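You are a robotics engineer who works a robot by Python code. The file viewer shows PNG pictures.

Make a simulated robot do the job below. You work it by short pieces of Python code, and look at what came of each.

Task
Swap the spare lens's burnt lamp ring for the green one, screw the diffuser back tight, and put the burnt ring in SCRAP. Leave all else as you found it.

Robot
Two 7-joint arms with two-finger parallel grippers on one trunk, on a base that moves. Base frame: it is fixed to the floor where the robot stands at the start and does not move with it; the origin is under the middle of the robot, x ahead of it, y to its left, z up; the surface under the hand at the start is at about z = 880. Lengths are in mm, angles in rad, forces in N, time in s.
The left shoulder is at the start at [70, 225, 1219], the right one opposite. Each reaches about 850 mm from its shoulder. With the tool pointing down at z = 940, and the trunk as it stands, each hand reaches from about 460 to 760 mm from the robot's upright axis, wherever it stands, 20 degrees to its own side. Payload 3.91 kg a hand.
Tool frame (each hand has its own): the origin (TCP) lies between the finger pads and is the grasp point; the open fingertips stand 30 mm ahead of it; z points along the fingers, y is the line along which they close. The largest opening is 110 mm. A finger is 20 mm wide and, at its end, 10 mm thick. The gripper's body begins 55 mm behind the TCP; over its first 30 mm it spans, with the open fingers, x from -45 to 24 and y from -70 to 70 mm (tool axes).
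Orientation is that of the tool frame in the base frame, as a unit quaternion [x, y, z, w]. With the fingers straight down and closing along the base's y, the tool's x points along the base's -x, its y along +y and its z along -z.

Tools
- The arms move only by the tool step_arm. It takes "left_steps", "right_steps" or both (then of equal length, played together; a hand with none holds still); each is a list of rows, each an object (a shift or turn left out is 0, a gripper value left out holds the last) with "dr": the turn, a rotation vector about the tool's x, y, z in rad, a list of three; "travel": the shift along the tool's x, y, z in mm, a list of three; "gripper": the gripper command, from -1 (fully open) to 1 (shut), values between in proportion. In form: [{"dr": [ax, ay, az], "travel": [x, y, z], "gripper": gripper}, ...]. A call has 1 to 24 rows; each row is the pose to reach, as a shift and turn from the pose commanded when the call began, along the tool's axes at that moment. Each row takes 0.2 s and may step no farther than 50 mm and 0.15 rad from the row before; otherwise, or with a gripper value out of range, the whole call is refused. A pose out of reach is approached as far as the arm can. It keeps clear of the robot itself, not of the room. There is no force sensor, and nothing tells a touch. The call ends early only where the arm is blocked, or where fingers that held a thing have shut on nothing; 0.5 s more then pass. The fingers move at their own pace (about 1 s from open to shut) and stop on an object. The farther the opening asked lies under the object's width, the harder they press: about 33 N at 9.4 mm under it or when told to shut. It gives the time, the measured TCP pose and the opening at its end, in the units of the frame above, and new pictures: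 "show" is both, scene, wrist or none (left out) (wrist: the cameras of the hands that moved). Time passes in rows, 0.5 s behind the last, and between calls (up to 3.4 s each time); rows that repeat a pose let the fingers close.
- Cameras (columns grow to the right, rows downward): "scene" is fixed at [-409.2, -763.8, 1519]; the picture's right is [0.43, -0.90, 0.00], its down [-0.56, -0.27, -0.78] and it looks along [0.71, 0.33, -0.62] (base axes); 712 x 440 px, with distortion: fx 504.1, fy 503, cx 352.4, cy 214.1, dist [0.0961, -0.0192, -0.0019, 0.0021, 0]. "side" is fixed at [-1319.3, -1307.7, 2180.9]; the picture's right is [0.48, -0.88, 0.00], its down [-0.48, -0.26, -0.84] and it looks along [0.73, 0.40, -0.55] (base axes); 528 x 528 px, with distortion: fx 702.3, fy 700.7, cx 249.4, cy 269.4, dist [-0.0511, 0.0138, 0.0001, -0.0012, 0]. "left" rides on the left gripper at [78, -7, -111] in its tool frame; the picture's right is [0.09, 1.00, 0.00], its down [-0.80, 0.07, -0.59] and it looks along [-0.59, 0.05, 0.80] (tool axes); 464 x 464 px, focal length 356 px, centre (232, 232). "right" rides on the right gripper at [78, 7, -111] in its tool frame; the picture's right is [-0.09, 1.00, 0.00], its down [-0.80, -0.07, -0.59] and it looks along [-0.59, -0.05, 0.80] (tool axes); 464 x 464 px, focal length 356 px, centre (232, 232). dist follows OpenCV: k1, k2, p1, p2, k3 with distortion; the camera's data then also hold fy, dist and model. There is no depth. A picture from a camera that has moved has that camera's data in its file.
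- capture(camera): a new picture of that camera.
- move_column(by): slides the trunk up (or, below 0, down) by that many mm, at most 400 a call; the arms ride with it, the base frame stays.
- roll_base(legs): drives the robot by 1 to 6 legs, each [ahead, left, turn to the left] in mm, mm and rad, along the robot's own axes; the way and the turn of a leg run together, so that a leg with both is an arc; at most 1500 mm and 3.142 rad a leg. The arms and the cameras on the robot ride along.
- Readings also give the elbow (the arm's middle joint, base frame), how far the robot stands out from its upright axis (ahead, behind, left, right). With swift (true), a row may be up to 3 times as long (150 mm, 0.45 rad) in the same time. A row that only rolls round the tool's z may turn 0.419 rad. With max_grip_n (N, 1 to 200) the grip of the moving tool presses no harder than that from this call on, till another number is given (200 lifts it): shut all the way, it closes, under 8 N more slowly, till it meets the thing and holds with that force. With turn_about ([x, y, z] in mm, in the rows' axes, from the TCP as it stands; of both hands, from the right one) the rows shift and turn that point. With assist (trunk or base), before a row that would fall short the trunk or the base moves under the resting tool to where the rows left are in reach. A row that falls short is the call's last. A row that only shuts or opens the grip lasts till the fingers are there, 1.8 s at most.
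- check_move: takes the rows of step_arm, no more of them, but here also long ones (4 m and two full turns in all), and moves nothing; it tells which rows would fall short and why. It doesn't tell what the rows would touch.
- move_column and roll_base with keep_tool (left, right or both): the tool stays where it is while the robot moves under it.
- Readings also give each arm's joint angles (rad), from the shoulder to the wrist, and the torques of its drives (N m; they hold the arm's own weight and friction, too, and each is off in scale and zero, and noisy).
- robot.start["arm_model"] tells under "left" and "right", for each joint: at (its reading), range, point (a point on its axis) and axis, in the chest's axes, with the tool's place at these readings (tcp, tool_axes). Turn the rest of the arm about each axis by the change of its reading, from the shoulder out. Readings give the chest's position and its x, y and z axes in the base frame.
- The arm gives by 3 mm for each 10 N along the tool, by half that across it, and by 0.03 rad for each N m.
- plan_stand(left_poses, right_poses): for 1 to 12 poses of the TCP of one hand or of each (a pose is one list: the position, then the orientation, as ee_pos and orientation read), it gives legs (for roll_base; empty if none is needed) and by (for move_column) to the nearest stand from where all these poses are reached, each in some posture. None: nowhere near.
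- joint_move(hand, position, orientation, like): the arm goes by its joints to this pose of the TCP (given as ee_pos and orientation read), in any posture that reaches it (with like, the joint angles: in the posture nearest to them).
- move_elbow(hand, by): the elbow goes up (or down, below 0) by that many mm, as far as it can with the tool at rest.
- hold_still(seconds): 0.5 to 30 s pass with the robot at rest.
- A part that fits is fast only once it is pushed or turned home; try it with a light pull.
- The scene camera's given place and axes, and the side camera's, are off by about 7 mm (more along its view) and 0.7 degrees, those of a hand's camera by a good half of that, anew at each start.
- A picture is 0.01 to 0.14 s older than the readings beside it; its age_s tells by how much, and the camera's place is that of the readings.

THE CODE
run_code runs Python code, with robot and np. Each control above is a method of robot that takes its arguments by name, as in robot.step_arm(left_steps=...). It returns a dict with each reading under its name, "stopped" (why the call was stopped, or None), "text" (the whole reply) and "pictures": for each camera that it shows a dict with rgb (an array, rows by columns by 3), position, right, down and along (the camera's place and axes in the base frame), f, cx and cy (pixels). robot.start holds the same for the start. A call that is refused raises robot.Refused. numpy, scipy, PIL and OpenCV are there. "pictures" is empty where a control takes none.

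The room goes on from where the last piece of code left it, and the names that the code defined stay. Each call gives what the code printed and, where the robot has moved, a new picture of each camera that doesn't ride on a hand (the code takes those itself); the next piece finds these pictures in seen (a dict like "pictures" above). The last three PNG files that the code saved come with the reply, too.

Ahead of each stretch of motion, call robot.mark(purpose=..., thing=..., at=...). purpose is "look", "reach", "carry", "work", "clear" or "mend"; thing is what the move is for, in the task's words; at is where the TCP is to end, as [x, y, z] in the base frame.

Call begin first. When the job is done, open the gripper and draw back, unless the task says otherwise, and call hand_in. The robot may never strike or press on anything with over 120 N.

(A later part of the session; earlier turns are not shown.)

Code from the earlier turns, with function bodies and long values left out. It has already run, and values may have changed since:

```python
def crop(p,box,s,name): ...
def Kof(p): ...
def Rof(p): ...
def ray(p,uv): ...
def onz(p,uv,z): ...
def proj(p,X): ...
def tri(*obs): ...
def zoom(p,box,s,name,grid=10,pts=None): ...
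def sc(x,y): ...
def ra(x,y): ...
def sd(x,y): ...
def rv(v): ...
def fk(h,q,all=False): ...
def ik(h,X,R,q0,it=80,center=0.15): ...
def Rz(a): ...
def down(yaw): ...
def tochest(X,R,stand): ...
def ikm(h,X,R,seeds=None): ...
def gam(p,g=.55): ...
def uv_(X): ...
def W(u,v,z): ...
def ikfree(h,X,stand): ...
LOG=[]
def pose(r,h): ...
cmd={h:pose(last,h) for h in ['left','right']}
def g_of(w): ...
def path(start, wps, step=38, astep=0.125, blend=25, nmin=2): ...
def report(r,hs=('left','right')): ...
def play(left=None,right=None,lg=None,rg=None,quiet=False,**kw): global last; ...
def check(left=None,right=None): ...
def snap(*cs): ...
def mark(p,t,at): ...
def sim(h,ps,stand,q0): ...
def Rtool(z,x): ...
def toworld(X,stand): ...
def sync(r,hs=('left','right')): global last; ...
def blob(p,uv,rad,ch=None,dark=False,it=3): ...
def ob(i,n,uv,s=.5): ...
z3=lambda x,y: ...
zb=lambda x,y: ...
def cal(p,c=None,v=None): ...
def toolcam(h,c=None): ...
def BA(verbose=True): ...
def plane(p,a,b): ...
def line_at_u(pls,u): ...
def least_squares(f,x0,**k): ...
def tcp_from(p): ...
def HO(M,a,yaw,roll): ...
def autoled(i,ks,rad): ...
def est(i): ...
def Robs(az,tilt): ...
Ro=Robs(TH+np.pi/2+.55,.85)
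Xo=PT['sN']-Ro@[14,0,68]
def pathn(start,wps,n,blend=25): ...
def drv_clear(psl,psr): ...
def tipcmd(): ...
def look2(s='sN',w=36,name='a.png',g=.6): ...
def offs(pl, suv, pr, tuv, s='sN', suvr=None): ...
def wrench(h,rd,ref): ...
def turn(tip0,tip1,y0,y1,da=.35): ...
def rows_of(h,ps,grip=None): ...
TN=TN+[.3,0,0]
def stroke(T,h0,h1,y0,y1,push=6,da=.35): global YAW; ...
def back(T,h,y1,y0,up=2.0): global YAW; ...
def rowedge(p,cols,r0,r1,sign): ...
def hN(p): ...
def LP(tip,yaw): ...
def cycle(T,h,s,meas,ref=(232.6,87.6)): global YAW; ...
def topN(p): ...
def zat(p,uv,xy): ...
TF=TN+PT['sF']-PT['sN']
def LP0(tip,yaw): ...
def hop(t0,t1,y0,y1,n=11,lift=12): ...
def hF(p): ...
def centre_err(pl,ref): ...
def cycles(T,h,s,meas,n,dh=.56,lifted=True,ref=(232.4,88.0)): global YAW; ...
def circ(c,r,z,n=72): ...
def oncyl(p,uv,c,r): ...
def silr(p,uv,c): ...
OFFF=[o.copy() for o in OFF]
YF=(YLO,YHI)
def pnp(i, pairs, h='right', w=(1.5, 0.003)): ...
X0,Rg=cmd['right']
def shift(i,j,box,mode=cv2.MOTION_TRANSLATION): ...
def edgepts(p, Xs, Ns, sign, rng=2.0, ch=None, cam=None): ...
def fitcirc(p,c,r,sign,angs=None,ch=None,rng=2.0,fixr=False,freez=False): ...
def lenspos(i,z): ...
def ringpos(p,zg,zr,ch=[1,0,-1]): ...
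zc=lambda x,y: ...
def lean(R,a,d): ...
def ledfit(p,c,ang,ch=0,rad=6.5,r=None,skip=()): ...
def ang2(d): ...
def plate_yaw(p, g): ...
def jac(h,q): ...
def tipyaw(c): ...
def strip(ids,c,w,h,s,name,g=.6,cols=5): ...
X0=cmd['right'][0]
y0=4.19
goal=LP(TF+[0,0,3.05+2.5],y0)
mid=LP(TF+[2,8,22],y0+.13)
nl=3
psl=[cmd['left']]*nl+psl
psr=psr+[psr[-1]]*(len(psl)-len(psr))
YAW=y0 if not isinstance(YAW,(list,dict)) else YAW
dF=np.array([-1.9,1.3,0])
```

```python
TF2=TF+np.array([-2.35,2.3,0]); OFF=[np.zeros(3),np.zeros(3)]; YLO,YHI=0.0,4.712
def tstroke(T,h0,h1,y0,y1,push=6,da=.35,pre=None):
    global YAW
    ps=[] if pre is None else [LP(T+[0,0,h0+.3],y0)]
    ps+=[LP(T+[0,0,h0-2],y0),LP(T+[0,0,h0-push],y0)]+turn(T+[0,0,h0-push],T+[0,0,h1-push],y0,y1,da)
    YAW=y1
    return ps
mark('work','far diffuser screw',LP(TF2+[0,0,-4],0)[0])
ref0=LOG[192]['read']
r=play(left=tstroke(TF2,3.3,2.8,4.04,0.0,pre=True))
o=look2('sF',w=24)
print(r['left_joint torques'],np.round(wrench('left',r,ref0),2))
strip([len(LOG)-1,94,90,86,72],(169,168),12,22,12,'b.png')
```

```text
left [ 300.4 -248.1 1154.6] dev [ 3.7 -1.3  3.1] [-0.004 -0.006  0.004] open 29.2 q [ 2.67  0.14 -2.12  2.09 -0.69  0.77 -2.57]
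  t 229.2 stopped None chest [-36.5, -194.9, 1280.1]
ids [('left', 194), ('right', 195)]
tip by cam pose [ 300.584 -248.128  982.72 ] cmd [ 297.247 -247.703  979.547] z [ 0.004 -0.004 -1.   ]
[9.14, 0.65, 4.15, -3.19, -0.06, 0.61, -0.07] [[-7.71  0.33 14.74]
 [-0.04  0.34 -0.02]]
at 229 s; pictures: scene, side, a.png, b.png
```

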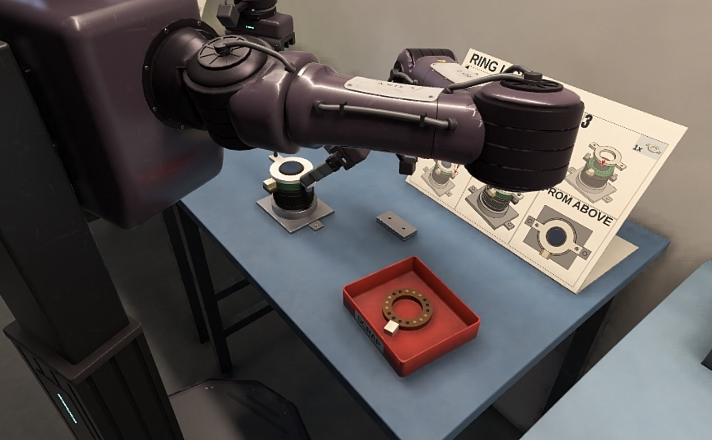

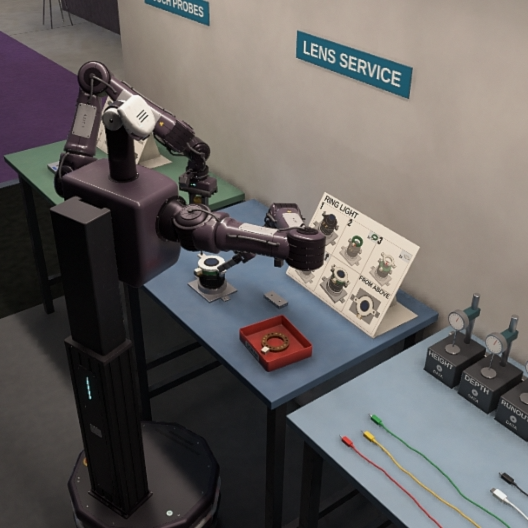

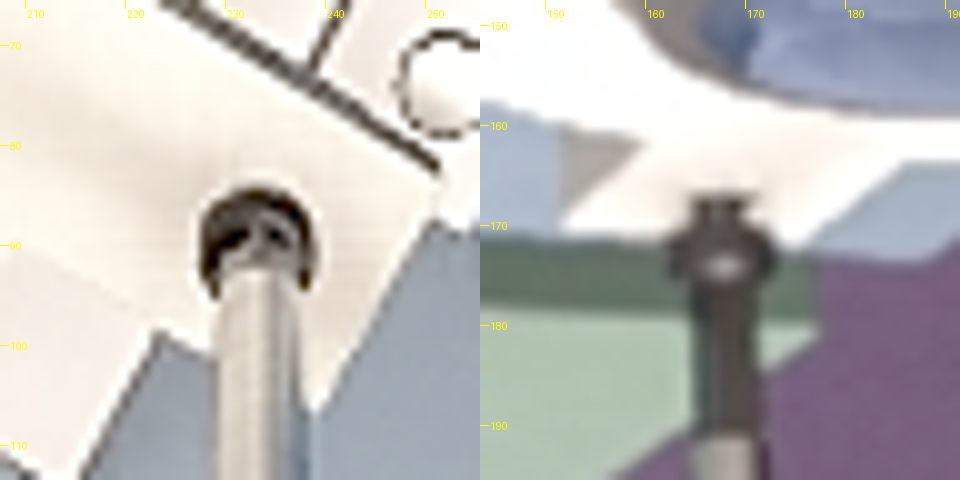

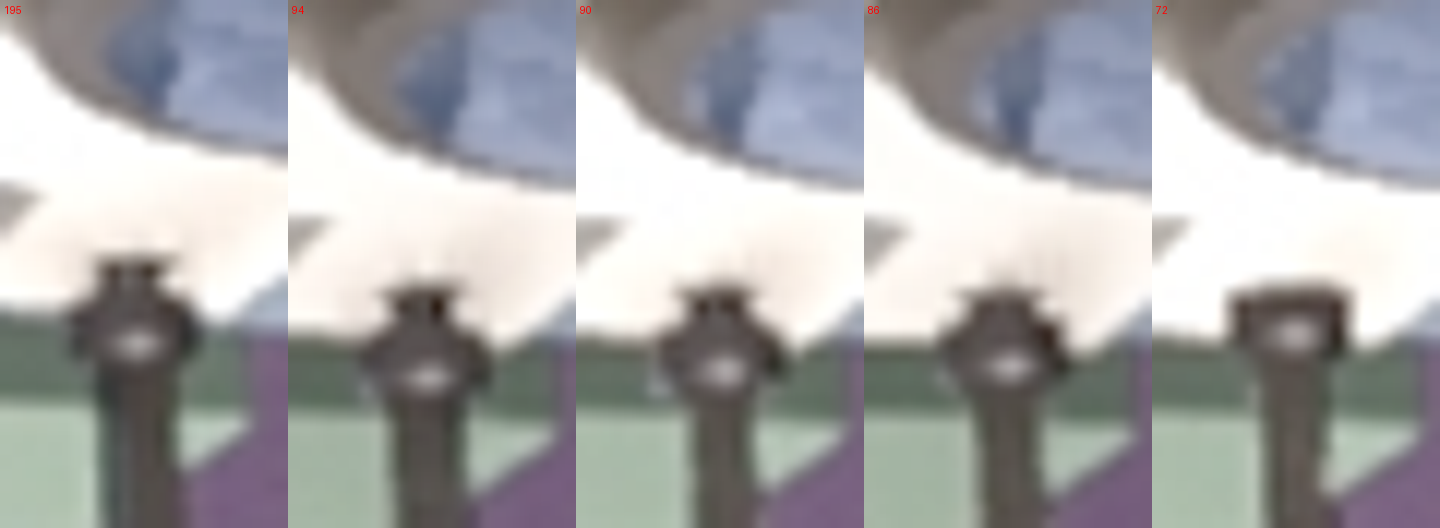

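```python
print([(i,round(hF(LOG[i]),2)) for i in (72,78,82,86,90,94,195)])
YHI=4.86
r=play(left=back(TF2,2.75,0.0,YHI))
o=look2('sF',w=24)
e=centre_err(LOG[-2],(232.6,88.0))
```

```text
[(72, np.float64(28.11)), (78, np.float64(29.45)), (82, np.float64(29.59)), (86, np.float64(30.35)), (90, np.float64(31.0)), (94, np.float64(31.65)), (195, np.float64(31.85))]
left [ 302.2 -247.8 1160. ] dev [ 4.1 -0.7  0.5] [-0.002  0.004  0.002] open 29.2 q [ 2.31  0.25 -1.77  2.02 -1.23  0.64  2.08]
  t 232.7 stopped None chest [-36.0, -195.0, 1280.3]
ids [('left', 196), ('right', 197)]
tip by cam pose [ 300.1   -247.438  988.714] cmd [ 297.247 -247.703  987.497] z [-0.006  0.004 -1.   ]
blob [234.2   88.97] err [ 1.33 -0.41  0.  ]
at 233 s; pictures: scene, side, a.png
```

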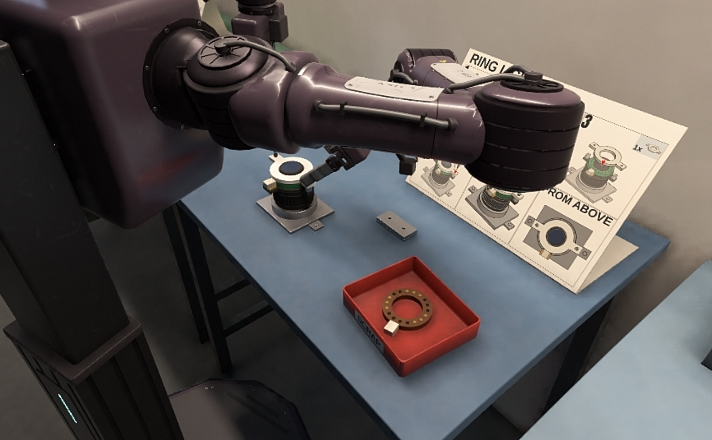

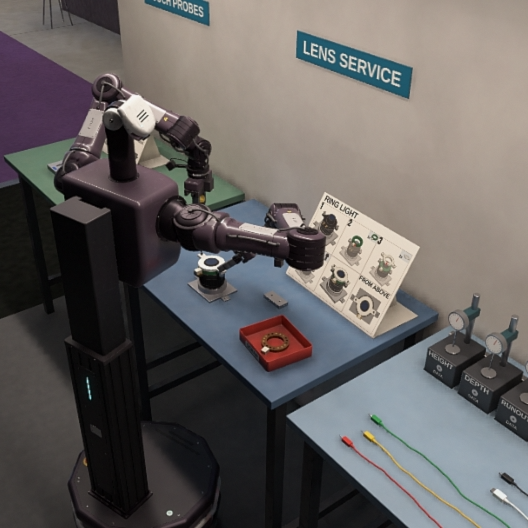

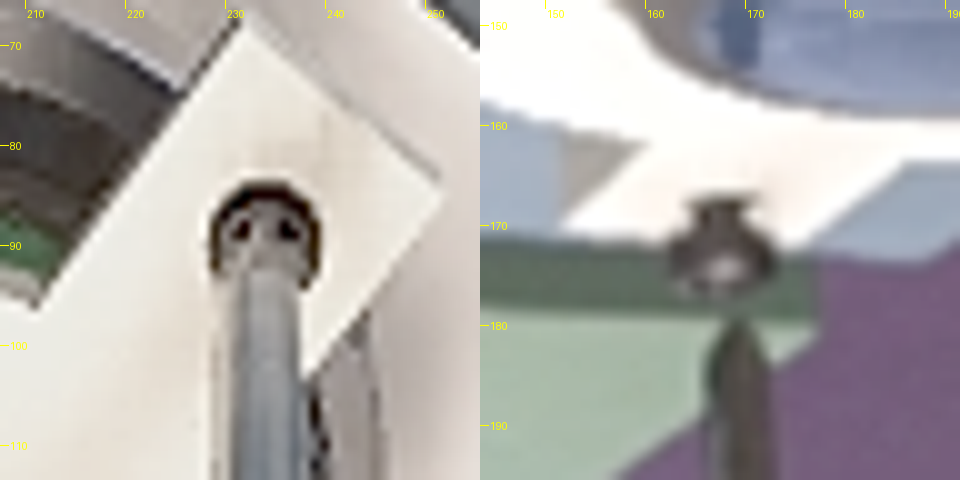

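```python
def tcycle(T,h,s,e,ylo=0.0,gain=.8,doback=True,dh=.53):
    global OFF
    assert np.linalg.norm(e)<2.6
    OFF[1]=OFF[1]+gain*np.array(e)
    r=play(left=tstroke(T,h,h-dh,YHI,ylo,pre=True if np.linalg.norm(e)>.9 else None),quiet=True)
    snap('left','right'); i=len(LOG)-1
    w=wrench('left',r,ref0)
    print('engaged',i,'q7 torque',r['left_joint torques'][6],'F',np.round(w[0],1),'dz',round(r['left_ee_pos'][2]-cmd['left'][0][2],1),'meas',round((hF if s=='sF' else hN)(LOG[i]),2))
    e2=None
    if doback:
        r=play(left=back(T,h-dh,ylo,YHI),quiet=True)
        snap('left','right')
        e2=centre_err(LOG[-2],(232.6,88.0))
    return h-dh,e2,i
h=2.75; ids=[195]
for k in range(2):
    h,e,i=tcycle(TF2,h,'sF',e); ids.append(i)
strip(ids+[i+2 for i in ids],(168,168),12,18,12,'a.png',cols=3)
strip([i-1 for i in ids]+[i+1 for i in ids],(232,90),14,14,12,'b.png',cols=3)
print(OFF)
```

```text
ids [('left', 198), ('right', 199)]
engaged 199 q7 torque -0.1 F [-10.3   0.8  15.6] dz 2.4 meas 30.83
ids [('left', 200), ('right', 201)]
blob [233.65  87.95] err [0.76 0.21 0.  ]
ids [('left', 202), ('right', 203)]
engaged 203 q7 torque -0.07 F [-8.4 -1.  11.4] dz 2.8 meas 30.38
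ids [('left', 204), ('right', 205)]
blob [231.38  87.32] err [-1.01  0.26  0.  ]
[array([0., 0., 0.]), array([ 1.671, -0.157,  0.   ])]
at 247 s; pictures: scene, side, a.png, b.png
```

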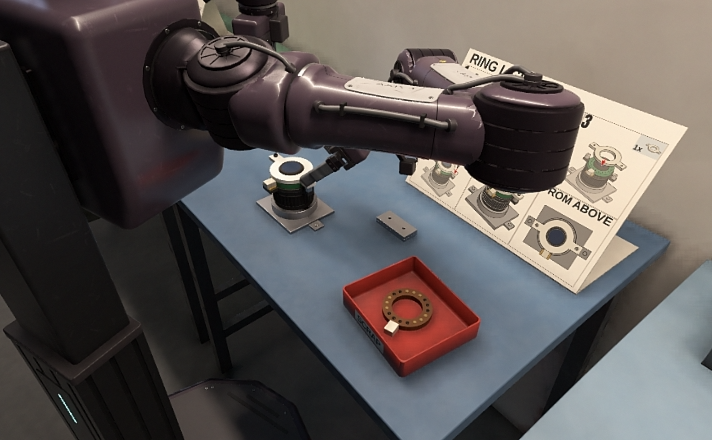

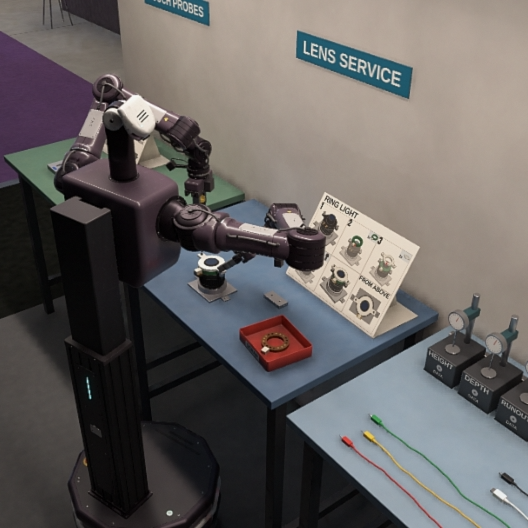

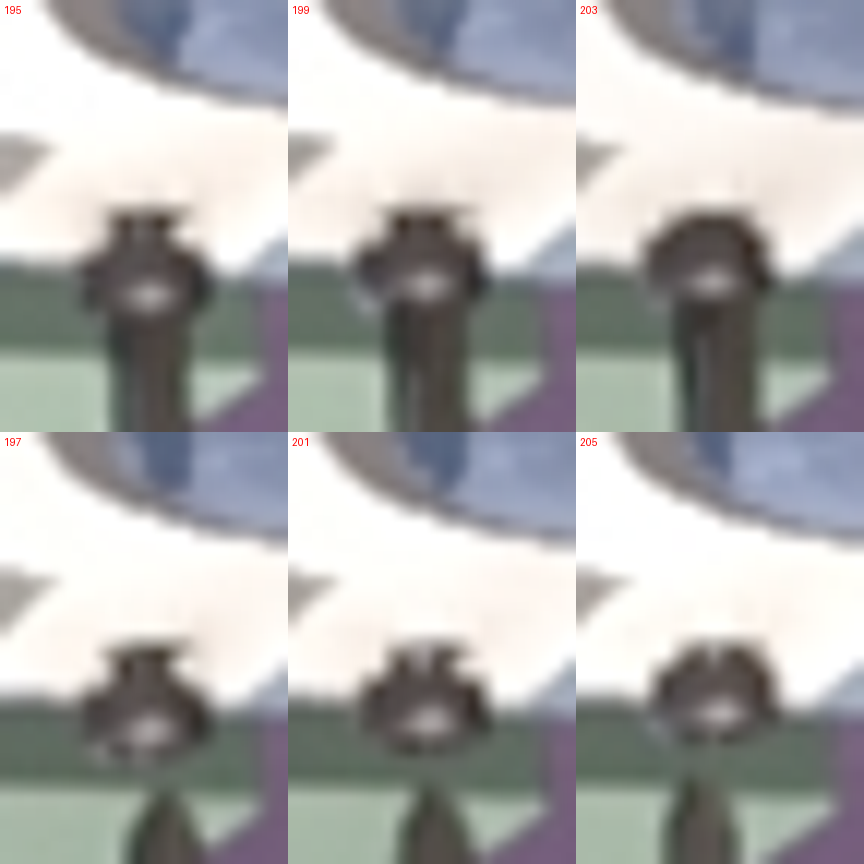

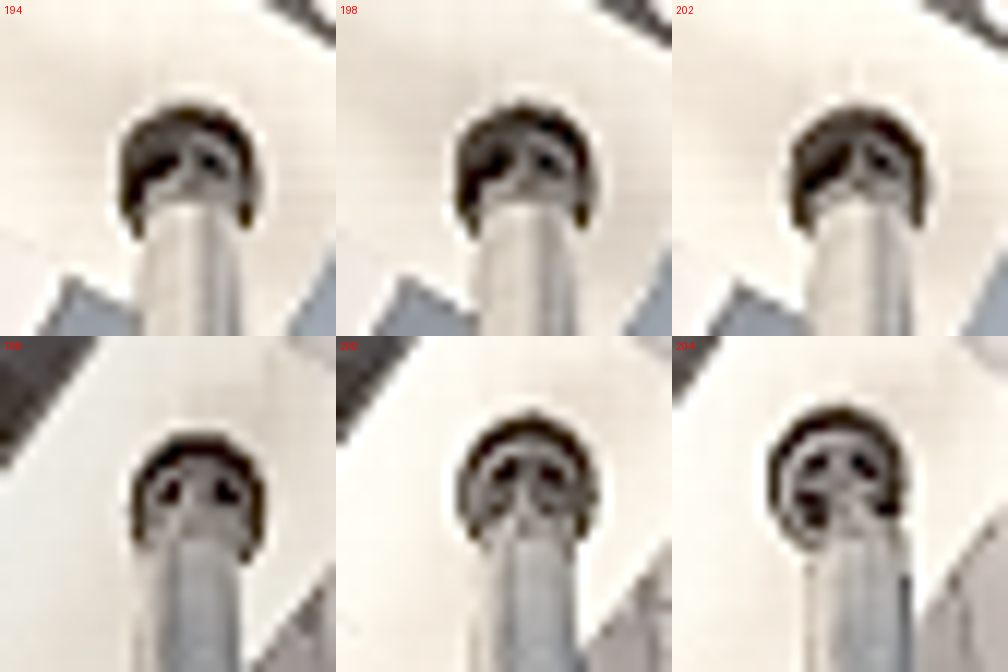

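```python
h,e,i=tcycle(TF2,h,'sF',e,gain=.6); ids.append(i)
h,e,i=tcycle(TF2,h,'sF',e,gain=.6,doback=False); ids.append(i)
strip(ids+[90,86,82,78,72],(168,168),12,18,12,'a.png',cols=5)
strip([i-1 for i in ids],(232,90),12,14,12,'b.png',cols=5)
print(OFF,h)
```

```text
ids [('left', 206), ('right', 207)]
engaged 207 q7 torque -0.08 F [-7.7  0.5 14. ] dz 1.7 meas 29.66
ids [('left', 208), ('right', 209)]
blob [233.01  89.91] err [ 0.62 -1.27  0.  ]
ids [('left', 210), ('right', 211)]
engaged 211 q7 torque -0.08 F [-9.3  1.1 14.2] dz 2.2 meas 28.78
[array([0., 0., 0.]), array([ 1.437, -0.759,  0.   ])] 0.6299999999999997
at 258 s; pictures: scene, side, a.png, b.png
```

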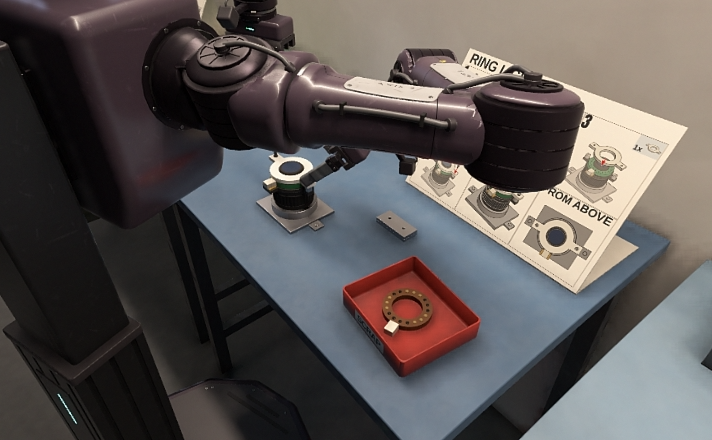

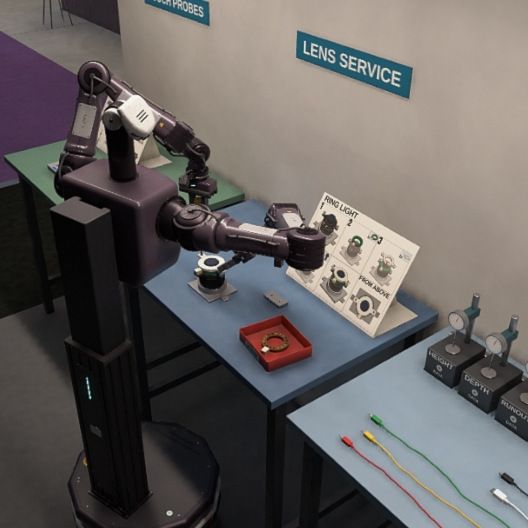

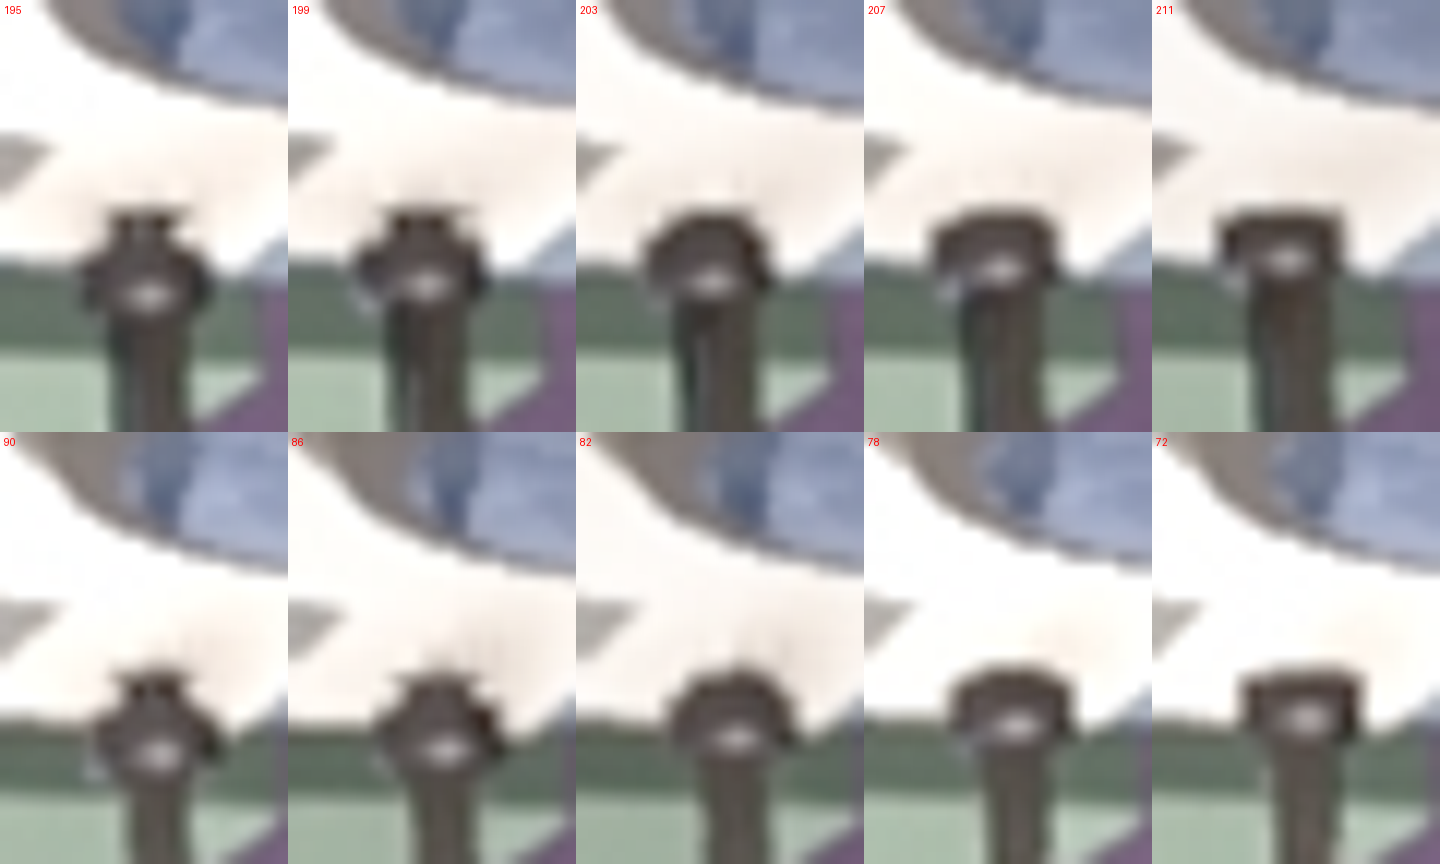

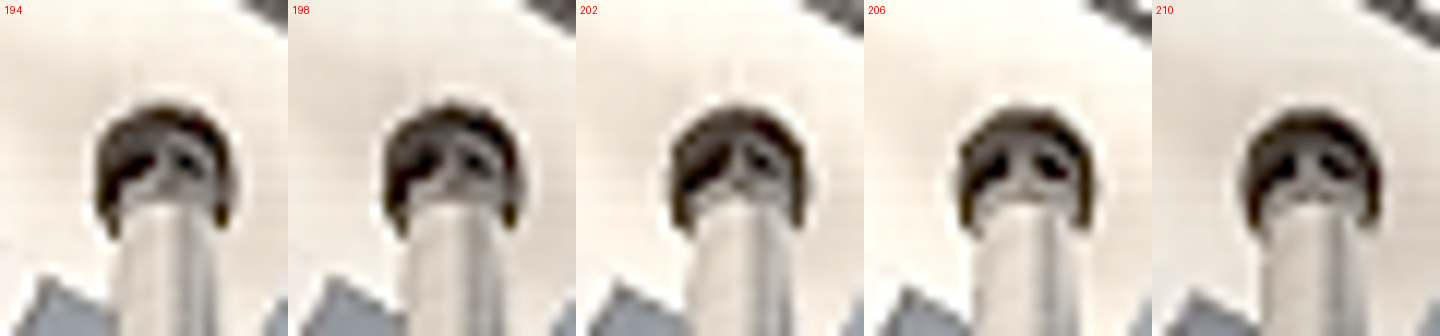

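```python
OFFF2=[o.copy() for o in OFF]; OFFF2[1]=np.array([1.3,-.4,0])
TN2=TN+np.array([-.7,1.0,0]); OFFN2=[np.zeros(3),np.array([.7,1.0,0])]
t0=TF2+[0,0,h+2]; t1=TN2+OFFN2[1]+[0,0,3.3+2]
ps=[LP0(t0,0.0)]+hop(t0,t1,0.0,4.97,n=13,lift=10)
prev=cmd['left']
from scipy.spatial.transform import Rotation as Rot
for q in ps:
    t,y,_=tipyaw(q); print(np.round(t,1),round(y,2),round(Rot.from_matrix(q[1]@prev[1].T).magnitude(),3)); prev=q
mark('reach','near diffuser screw, with the screwdriver',ps[-1][0])
r=play(left=ps,swift=True)
OFF=OFFN2; YLO,YHI=0.1,4.97; YAW=4.97
o=look2('sN',w=28)
e=centre_err(LOG[-2],(232.6,88.0))
print(topN(LOG[-1]),topN(LOG[68]),topN(LOG[64]),topN(LOG[21]))
```

```text
[ 297.2 -247.7  985.4] 0.0 0.0
[ 297.2 -247.8  988. ] 0.4 0.401
[ 295.6 -251.4  990.4] 0.8 0.401
[ 292.2 -259.1  992.6] 1.2 0.401
[ 287.5 -270.   994.4] 1.6 0.401
[ 281.8 -282.9  995.8] 2.0 0.401
[ 275.6 -297.   996.5] 2.4 0.401
[ 269.4 -311.2  996.7] 2.81 0.401
[ 263.6 -324.5  996.4] 3.21 0.401
[ 258.6 -335.9  995.5] 3.61 0.401
[ 254.9 -344.4  994.1] 4.01 0.401
[ 252.9 -349.   992.3] 4.41 0.401
[ 252.6 -349.5  990.2] 4.81 0.401
[ 252.6 -349.5  988.1] 4.97 0.16
left [ 255.8 -349.5 1159.6] dev [ 2.4 -0.7 -0.5] [ 0.004  0.005 -0.004] open 29.1 q [ 2.3  -0.09 -1.69  1.78 -1.21  0.67  2.33]
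  t 261.6 stopped None chest [-35.8, -194.7, 1280.4]
ids [('left', 212), ('right', 213)]
tip by cam pose [ 255.572 -348.998  987.587] cmd [ 252.641 -349.486  988.056] z [-0.009  0.004 -1.   ]
blob [230.77  88.18] err [-1.26 -0.58  0.  ]
23.68 26.86 26.64 21.03
at 262 s; pictures: scene, side, a.png
```

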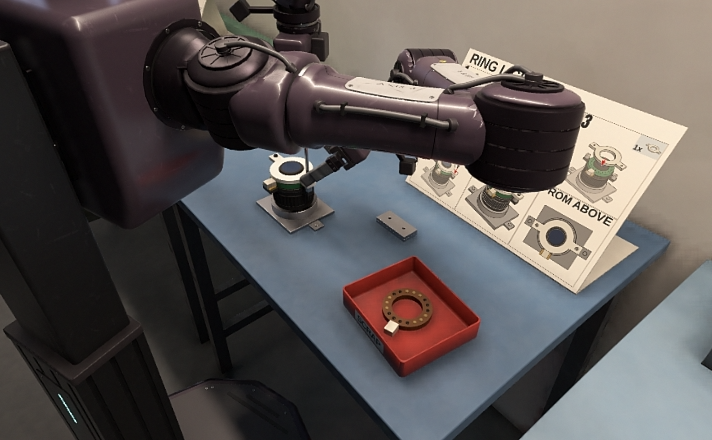

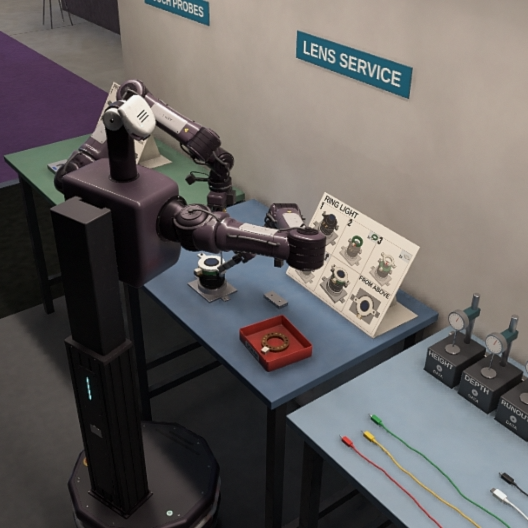

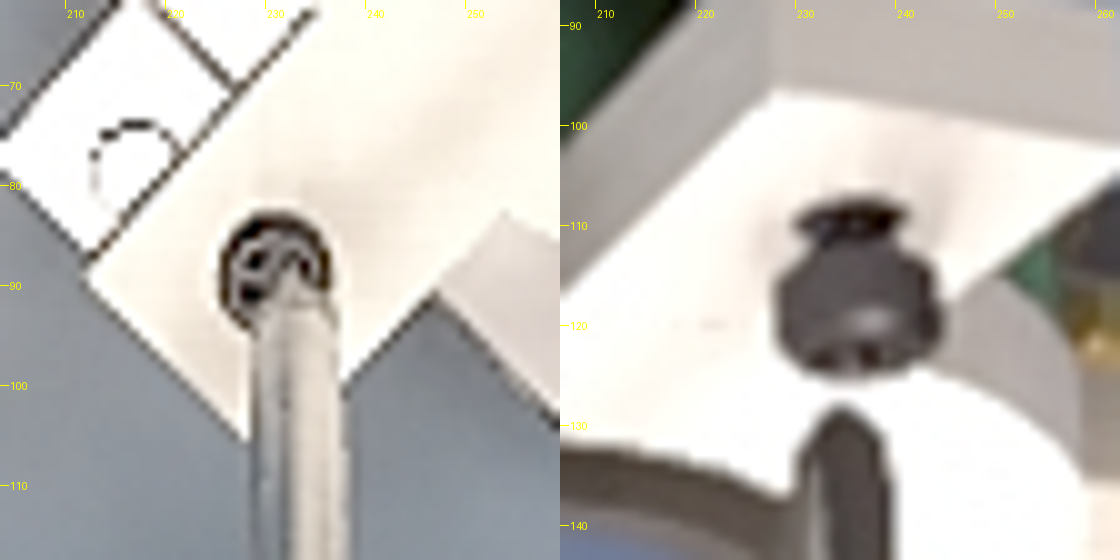

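```python
mark('work','near diffuser screw',LP(TN2+[0,0,-4],0.11)[0])
ref0=LOG[212]['read']
TN2=TN2+np.array([-.4,-.2,0]); OFF[1]=OFF[1]+np.array([.4,.2,0])
h=3.3; idn=[]
for k in range(2):
    h,e,i=tcycle(TN2,h,'sN',e,ylo=.11,gain=.7 if k==0 else .6); idn.append(i)
strip(idn+[66]+[i+2 for i in idn]+[64],(236,112),18,24,9,'a.png',cols=3)
strip([i-1 for i in idn]+[i+1 for i in idn],(232,90),14,14,12,'b.png',cols=4)
print(OFF)
```

```text
ids [('left', 214), ('right', 215)]
engaged 215 q7 torque -0.07 F [-14.1   6.8  18.8] dz 5.1 meas 54.16
ids [('left', 216), ('right', 217)]
blob [233.2  88. ] err [0.43 0.15 0.  ]
ids [('left', 218), ('right', 219)]
engaged 219 q7 torque -0.1 F [-14.3   4.3  14.2] dz 2.1 meas 45.94
ids [('left', 220), ('right', 221)]
blob [231.11  87.27] err [-1.23  0.12  0.  ]
[array([0., 0., 0.]), array([0.478, 0.886, 0.   ])]
at 276 s; pictures: scene, side, a.png, b.png
```

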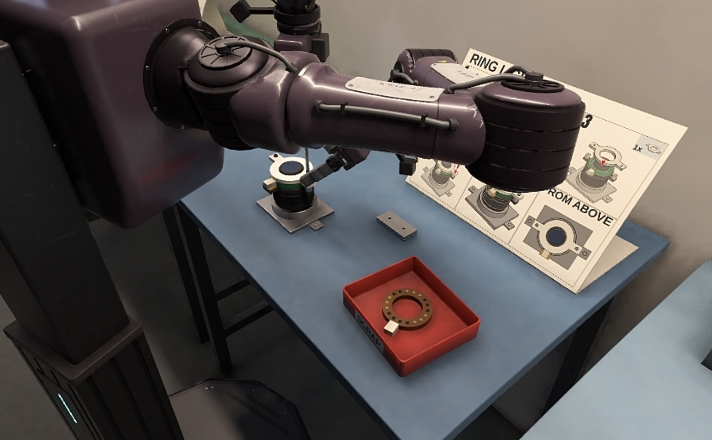

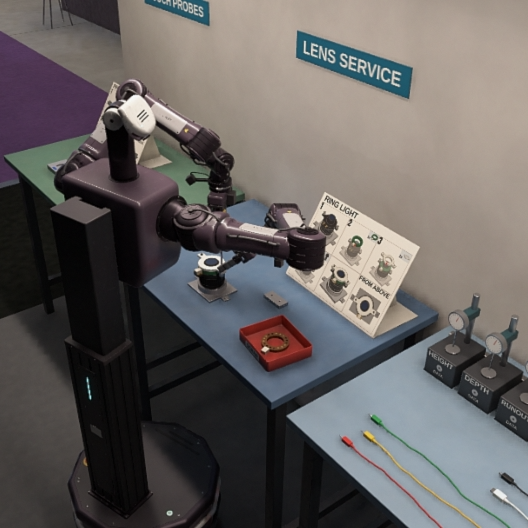

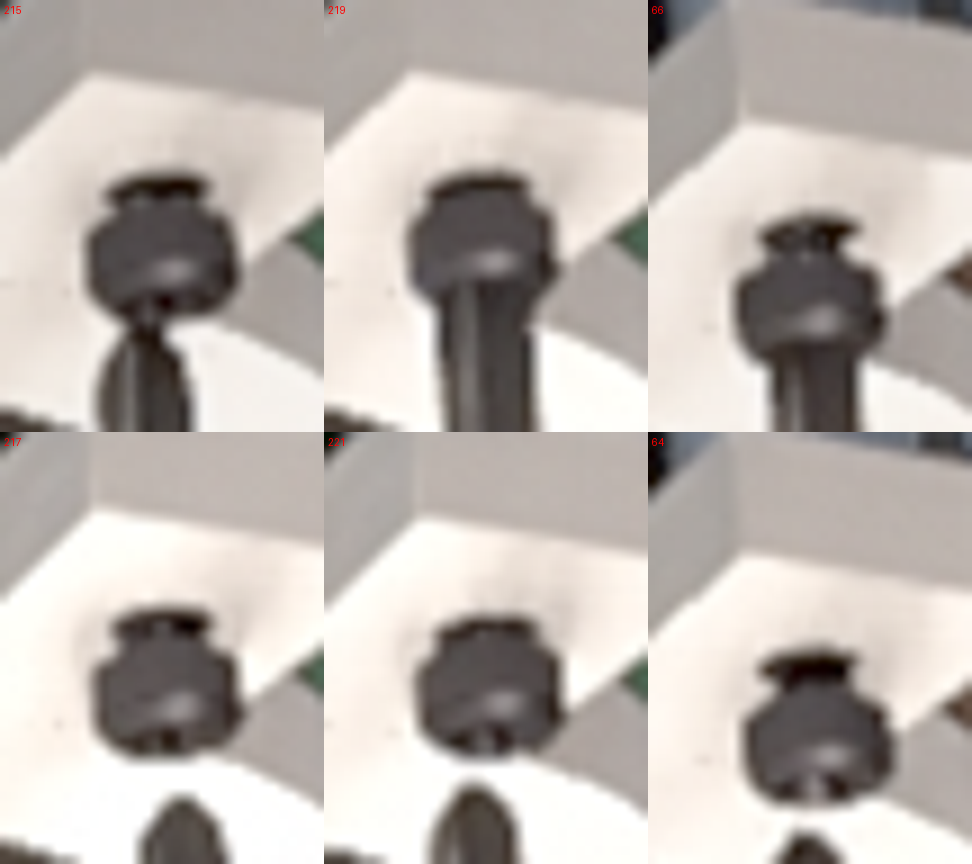

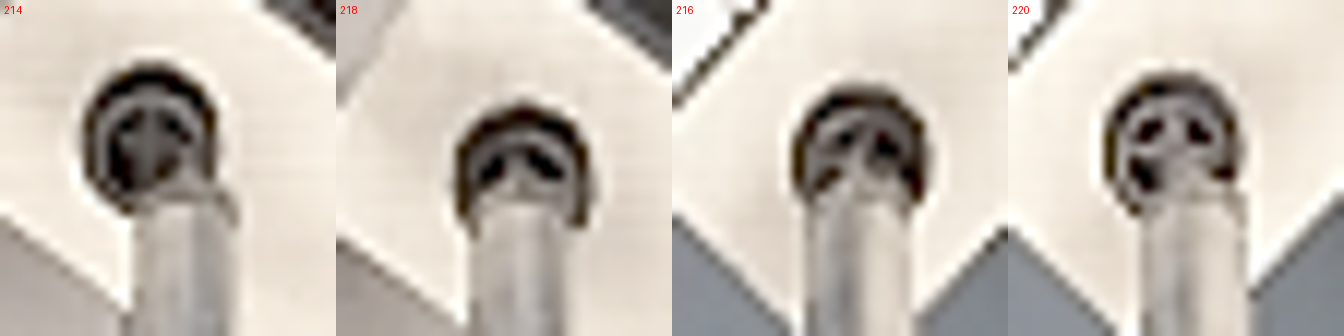

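```python
def press(T,h,y,e,gain=.6,push=6):
    OFF[1]=OFF[1]+gain*np.array(e)
    ps=([LP(T+[0,0,h+.3],y)] if np.linalg.norm(e)>.9 else [])+[LP(T+[0,0,h-2],y),LP(T+[0,0,h-push],y)]
    r=play(left=ps,quiet=True); snap('left','right')
    b=blob(LOG[-2],(232,89),7,dark=True,it=5)
    print('pressed',len(LOG)-1,'blob',np.round(b,2),'dz',round(r['left_ee_pos'][2]-cmd['left'][0][2],1))
    return np.array(b)
print([np.round(blob(LOG[i],(232,89),7,dark=True,it=5),2) for i in (29,33,65,194,198,210,214,218)])
b=press(TN2,h,YHI,e)
strip([len(LOG)-1],(236,112),18,24,12,'a.png'); strip([len(LOG)-2],(232,90),14,14,16,'b.png')
```

```text
[array([232.28,  89.59]), array([232.62,  89.38]), array([233.32,  88.93]), array([233.25,  89.16]), array([233.28,  89.16]), array([232.78,  89.53]), array([229.92,  87.  ]), array([233.14,  89.11])]
ids [('left', 222), ('right', 223)]
pressed 223 blob [232.94  89.38] dz 2.4
at 277 s; pictures: scene, side, a.png, b.png
```

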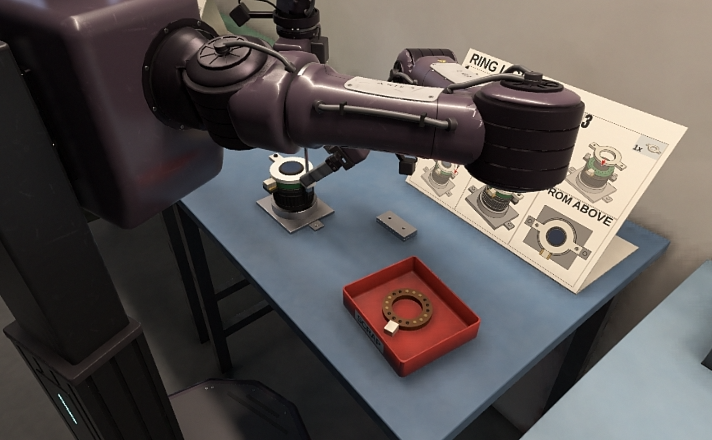

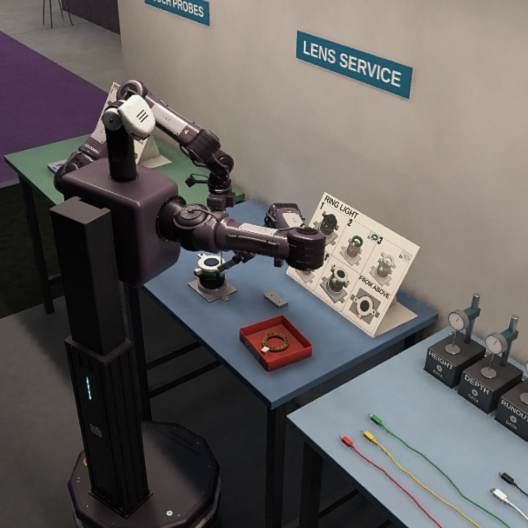

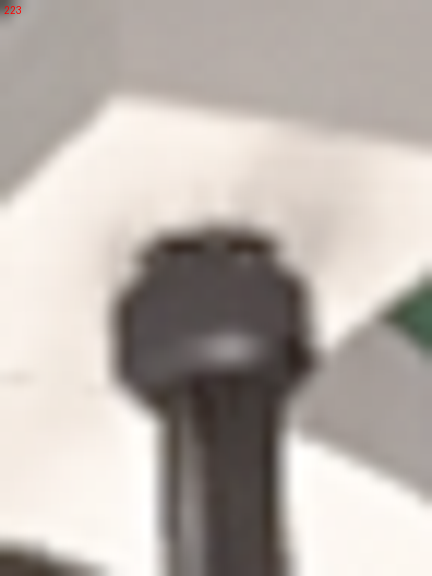

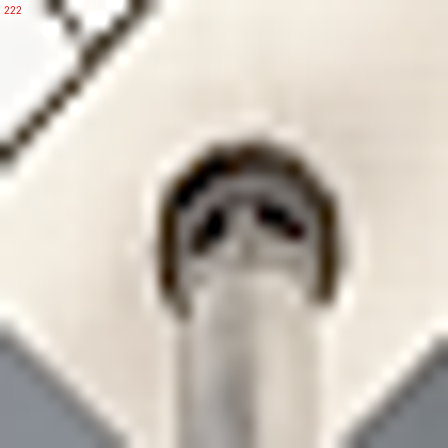

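```python
def hiN(p):
    # highlight on the head relative to the ear's corner (right picture)
    g=p['rgb'].astype(float).mean(2)
    col=g[90:104,230:246]; 
    ys=[]
    for k in range(col.shape[1]):
        c=col[:,k]; t=(c[:3].mean()+c[-3:].mean())/2; j=np.argmax(c>t); ys.append(90+j-1+(t-c[j-1])/(c[j]-c[j-1]))
    return np.mean(ys)
def doturn(T,h0,h1,y0,y1,push=6,da=.38,s='sN'):
    global YAW
    r=play(left=turn(T+[0,0,h0-push],T+[0,0,h1-push],y0,y1,da),quiet=True); YAW=y1
    snap('left','right'); i=len(LOG)-1
    from scipy.spatial.transform import Rotation as Rot
    lag=Rot.from_matrix(pose(r,'left')[1]@cmd['left'][1].T).as_rotvec()
    print('turned',i,'yaw',round(y1,2),'tq7',r['left_joint torques'][6],'lag',np.round(lag,3),'dz',round(r['left_ee_pos'][2]-cmd['left'][0][2],1),'blob',np.round(blob(LOG[-2],(232,89),7,dark=True,it=5),2),'meas',round((hF if s=='sF' else hN)(LOG[i]),2),'open',r['left_opening'])
    return i
for k in range(3):
    idn.append(doturn(TN2,h,h-.53,YHI,.11)); h-=.53
    r=play(left=back(TN2,h,.11,YHI),quiet=True); snap('left','right')
    e=centre_err(LOG[-2],(232.6,88.0)); assert np.linalg.norm(e)<2.6
    b=press(TN2,h,YHI,e)
    if np.linalg.norm(b-[232.9,89.3])>1.0: print('NOT ENGAGED'); break
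strip(idn[1:]+[len(LOG)-1]+[48,42,38,34,30],(236,112),16,24,9,'a.png',cols=5)
strip([i-1 for i in idn[1:]]+[len(LOG)-2],(232,90),12,14,12,'b.png',cols=5)
print(h,OFF,[round(hN(LOG[i]),2) for i in (48,42,38,34,30)])
```

```text
ids [('left', 224), ('right', 225)]
turned 225 yaw 0.11 tq7 -0.09 lag [0.004 0.004 0.006] dz 2.9 blob [233.19  89.07] meas 44.67 open 29.1
ids [('left', 226), ('right', 227)]
blob [231.88  88.16] err [-0.48 -0.29  0.  ]
ids [('left', 228), ('right', 229)]
pressed 229 blob [233.04  88.74] dz 3.2
ids [('left', 230), ('right', 231)]
turned 231 yaw 0.11 tq7 -0.09 lag [ 0.  0. -0.] dz 2.4 blob [233.03  88.77] meas 43.57 open 29.1
ids [('left', 232), ('right', 233)]
blob [232.82  88.29] err [ 0.23 -0.14  0.  ]
ids [('left', 234), ('right', 235)]
pressed 235 blob [233.01  88.67] dz 3.9
ids [('left', 236), ('right', 237)]
turned 237 yaw 0.11 tq7 -0.09 lag [-0.002 -0.002  0.002] dz 3.1 blob [233.01  88.55] meas 42.39 open 29.1
ids [('left', 238), ('right', 239)]
blob [231.98  88.32] err [-0.36 -0.37  0.  ]
ids [('left', 240), ('right', 241)]
pressed 241 blob [233.12  88.55] dz 3.5
0.6499999999999992 [array([0., 0., 0.]), array([-0.627,  0.477,  0.   ])] [np.float64(45.14), np.float64(44.4), np.float64(42.97), np.float64(42.09), np.float64(43.2)]
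at 299 s; pictures: scene, side, a.png, b.png
```

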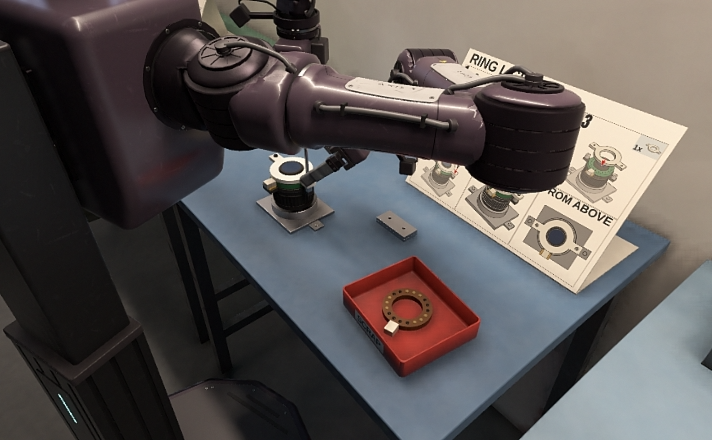

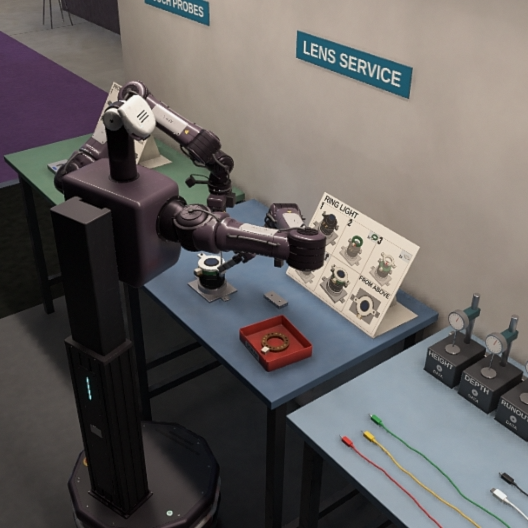

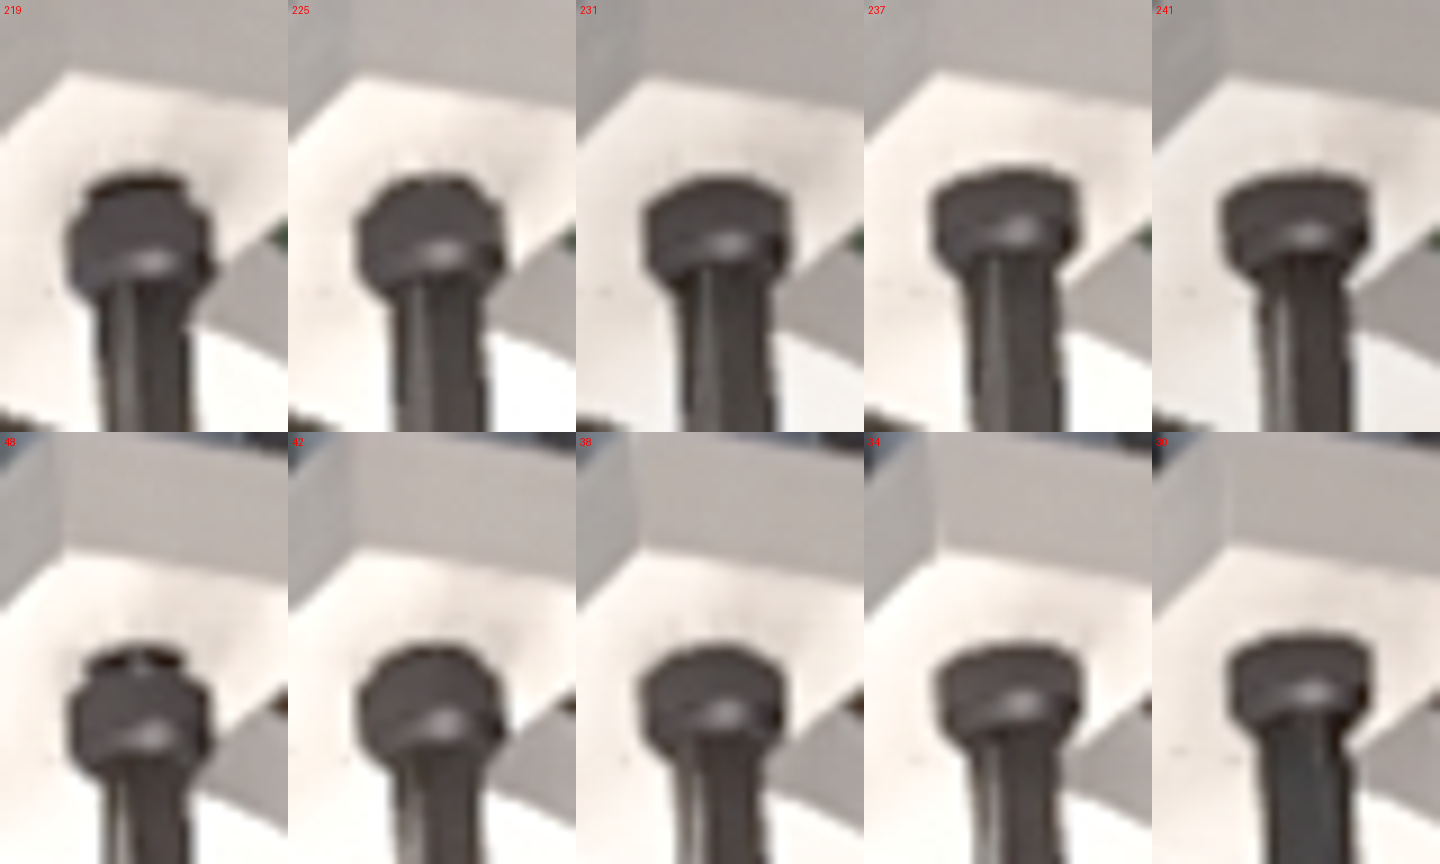

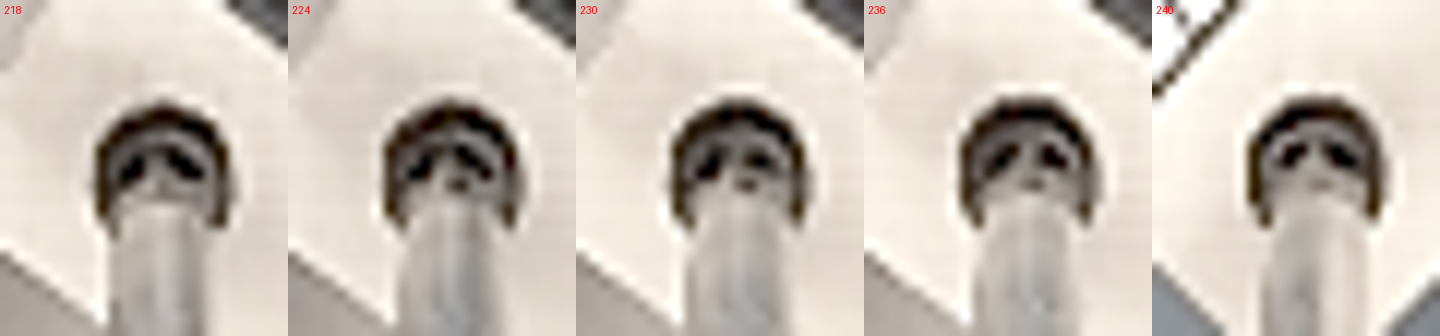

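```python
i1=doturn(TN2,h,h-.45,YHI,0.9); h-=.45
strip([237,i1,34,32,30],(236,112),16,24,9,'a.png',cols=5)
strip([236,i1-1,33,31,29],(232,90),12,14,12,'b.png',cols=5)
print(hN(LOG[32]))
```

```text
ids [('left', 242), ('right', 243)]
turned 243 yaw 0.9 tq7 -1.1 lag [ 0.004 -0.     0.034] dz 2.7 blob [233.18  88.75] meas 42.23 open 29.1
40.93
at 301 s; pictures: scene, side, a.png, b.png
```

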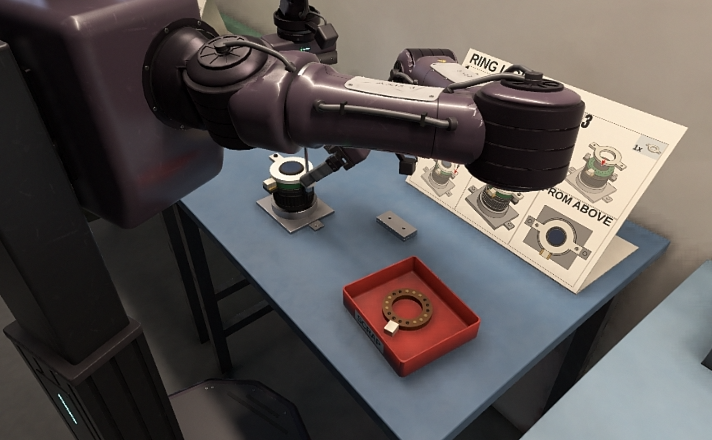

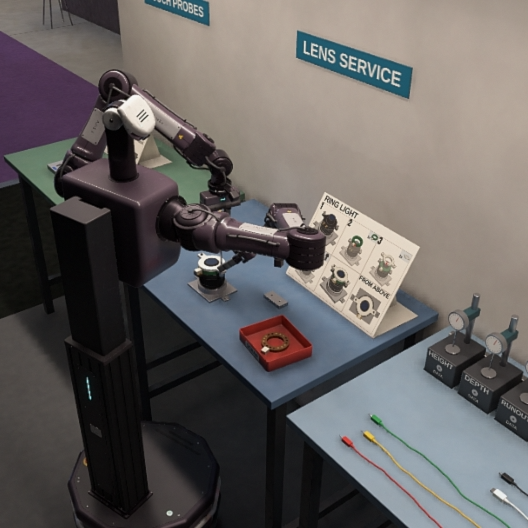

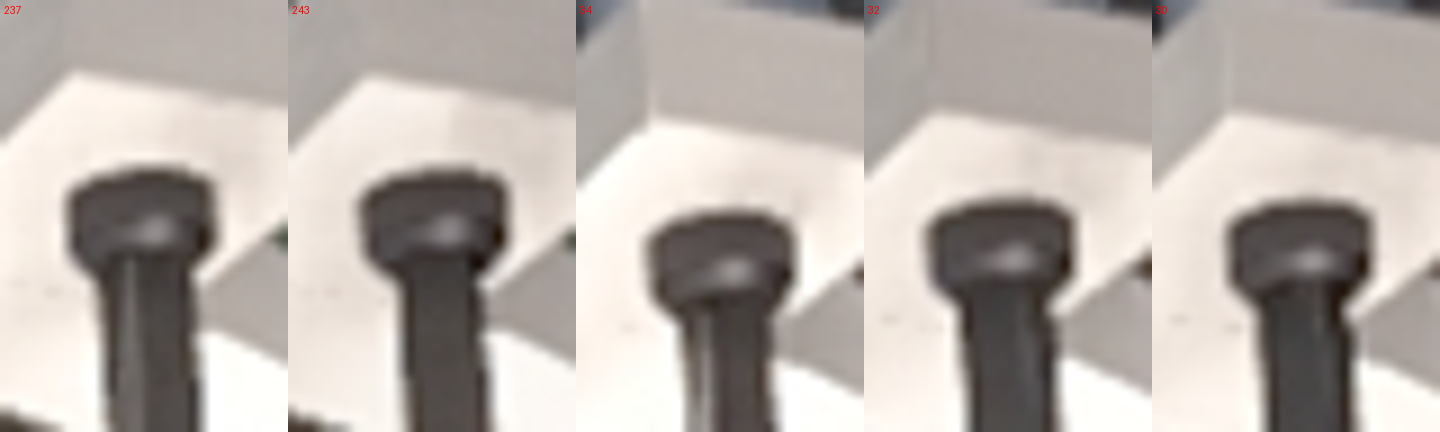

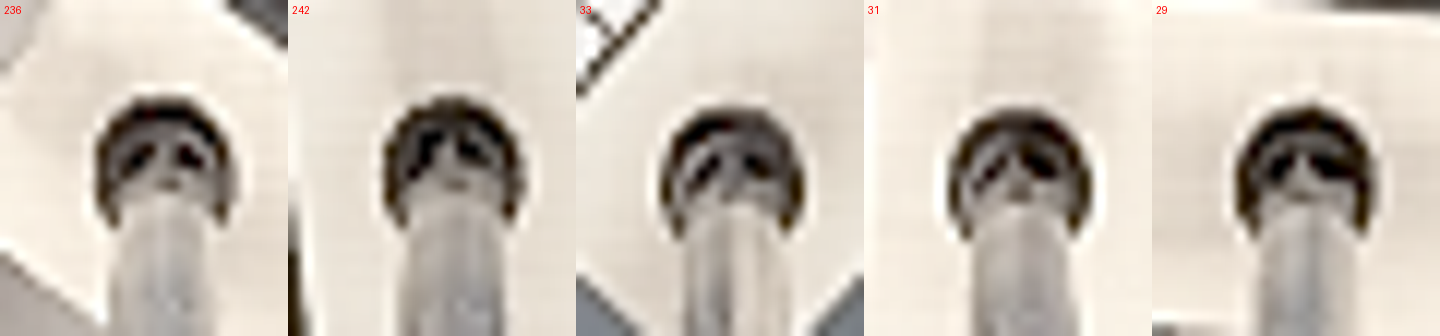

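```python
strip([236,240,242],(232,190),75,115,3,'a.png',cols=3,g=.45)
strip([237,243,30],(236,110),60,75,4,'b.png',cols=3,g=.7)
strip([236,240,242],(232,100),20,32,11,'c.png',cols=3,g=.6)
for i in (237,241,243): print(LOG[i]['read']['left_joint torques'])
```

```text
[8.78, 4.52, 3.7, -4.69, -0.05, 0.26, -0.09]
[10.02, 1.97, 6.06, -3.17, 0.04, 0.13, -0.06]
[9.13, 4.36, 5.37, -4.33, 1.24, 0.28, -1.1]
at 301 s; pictures: a.png, b.png, c.png
```

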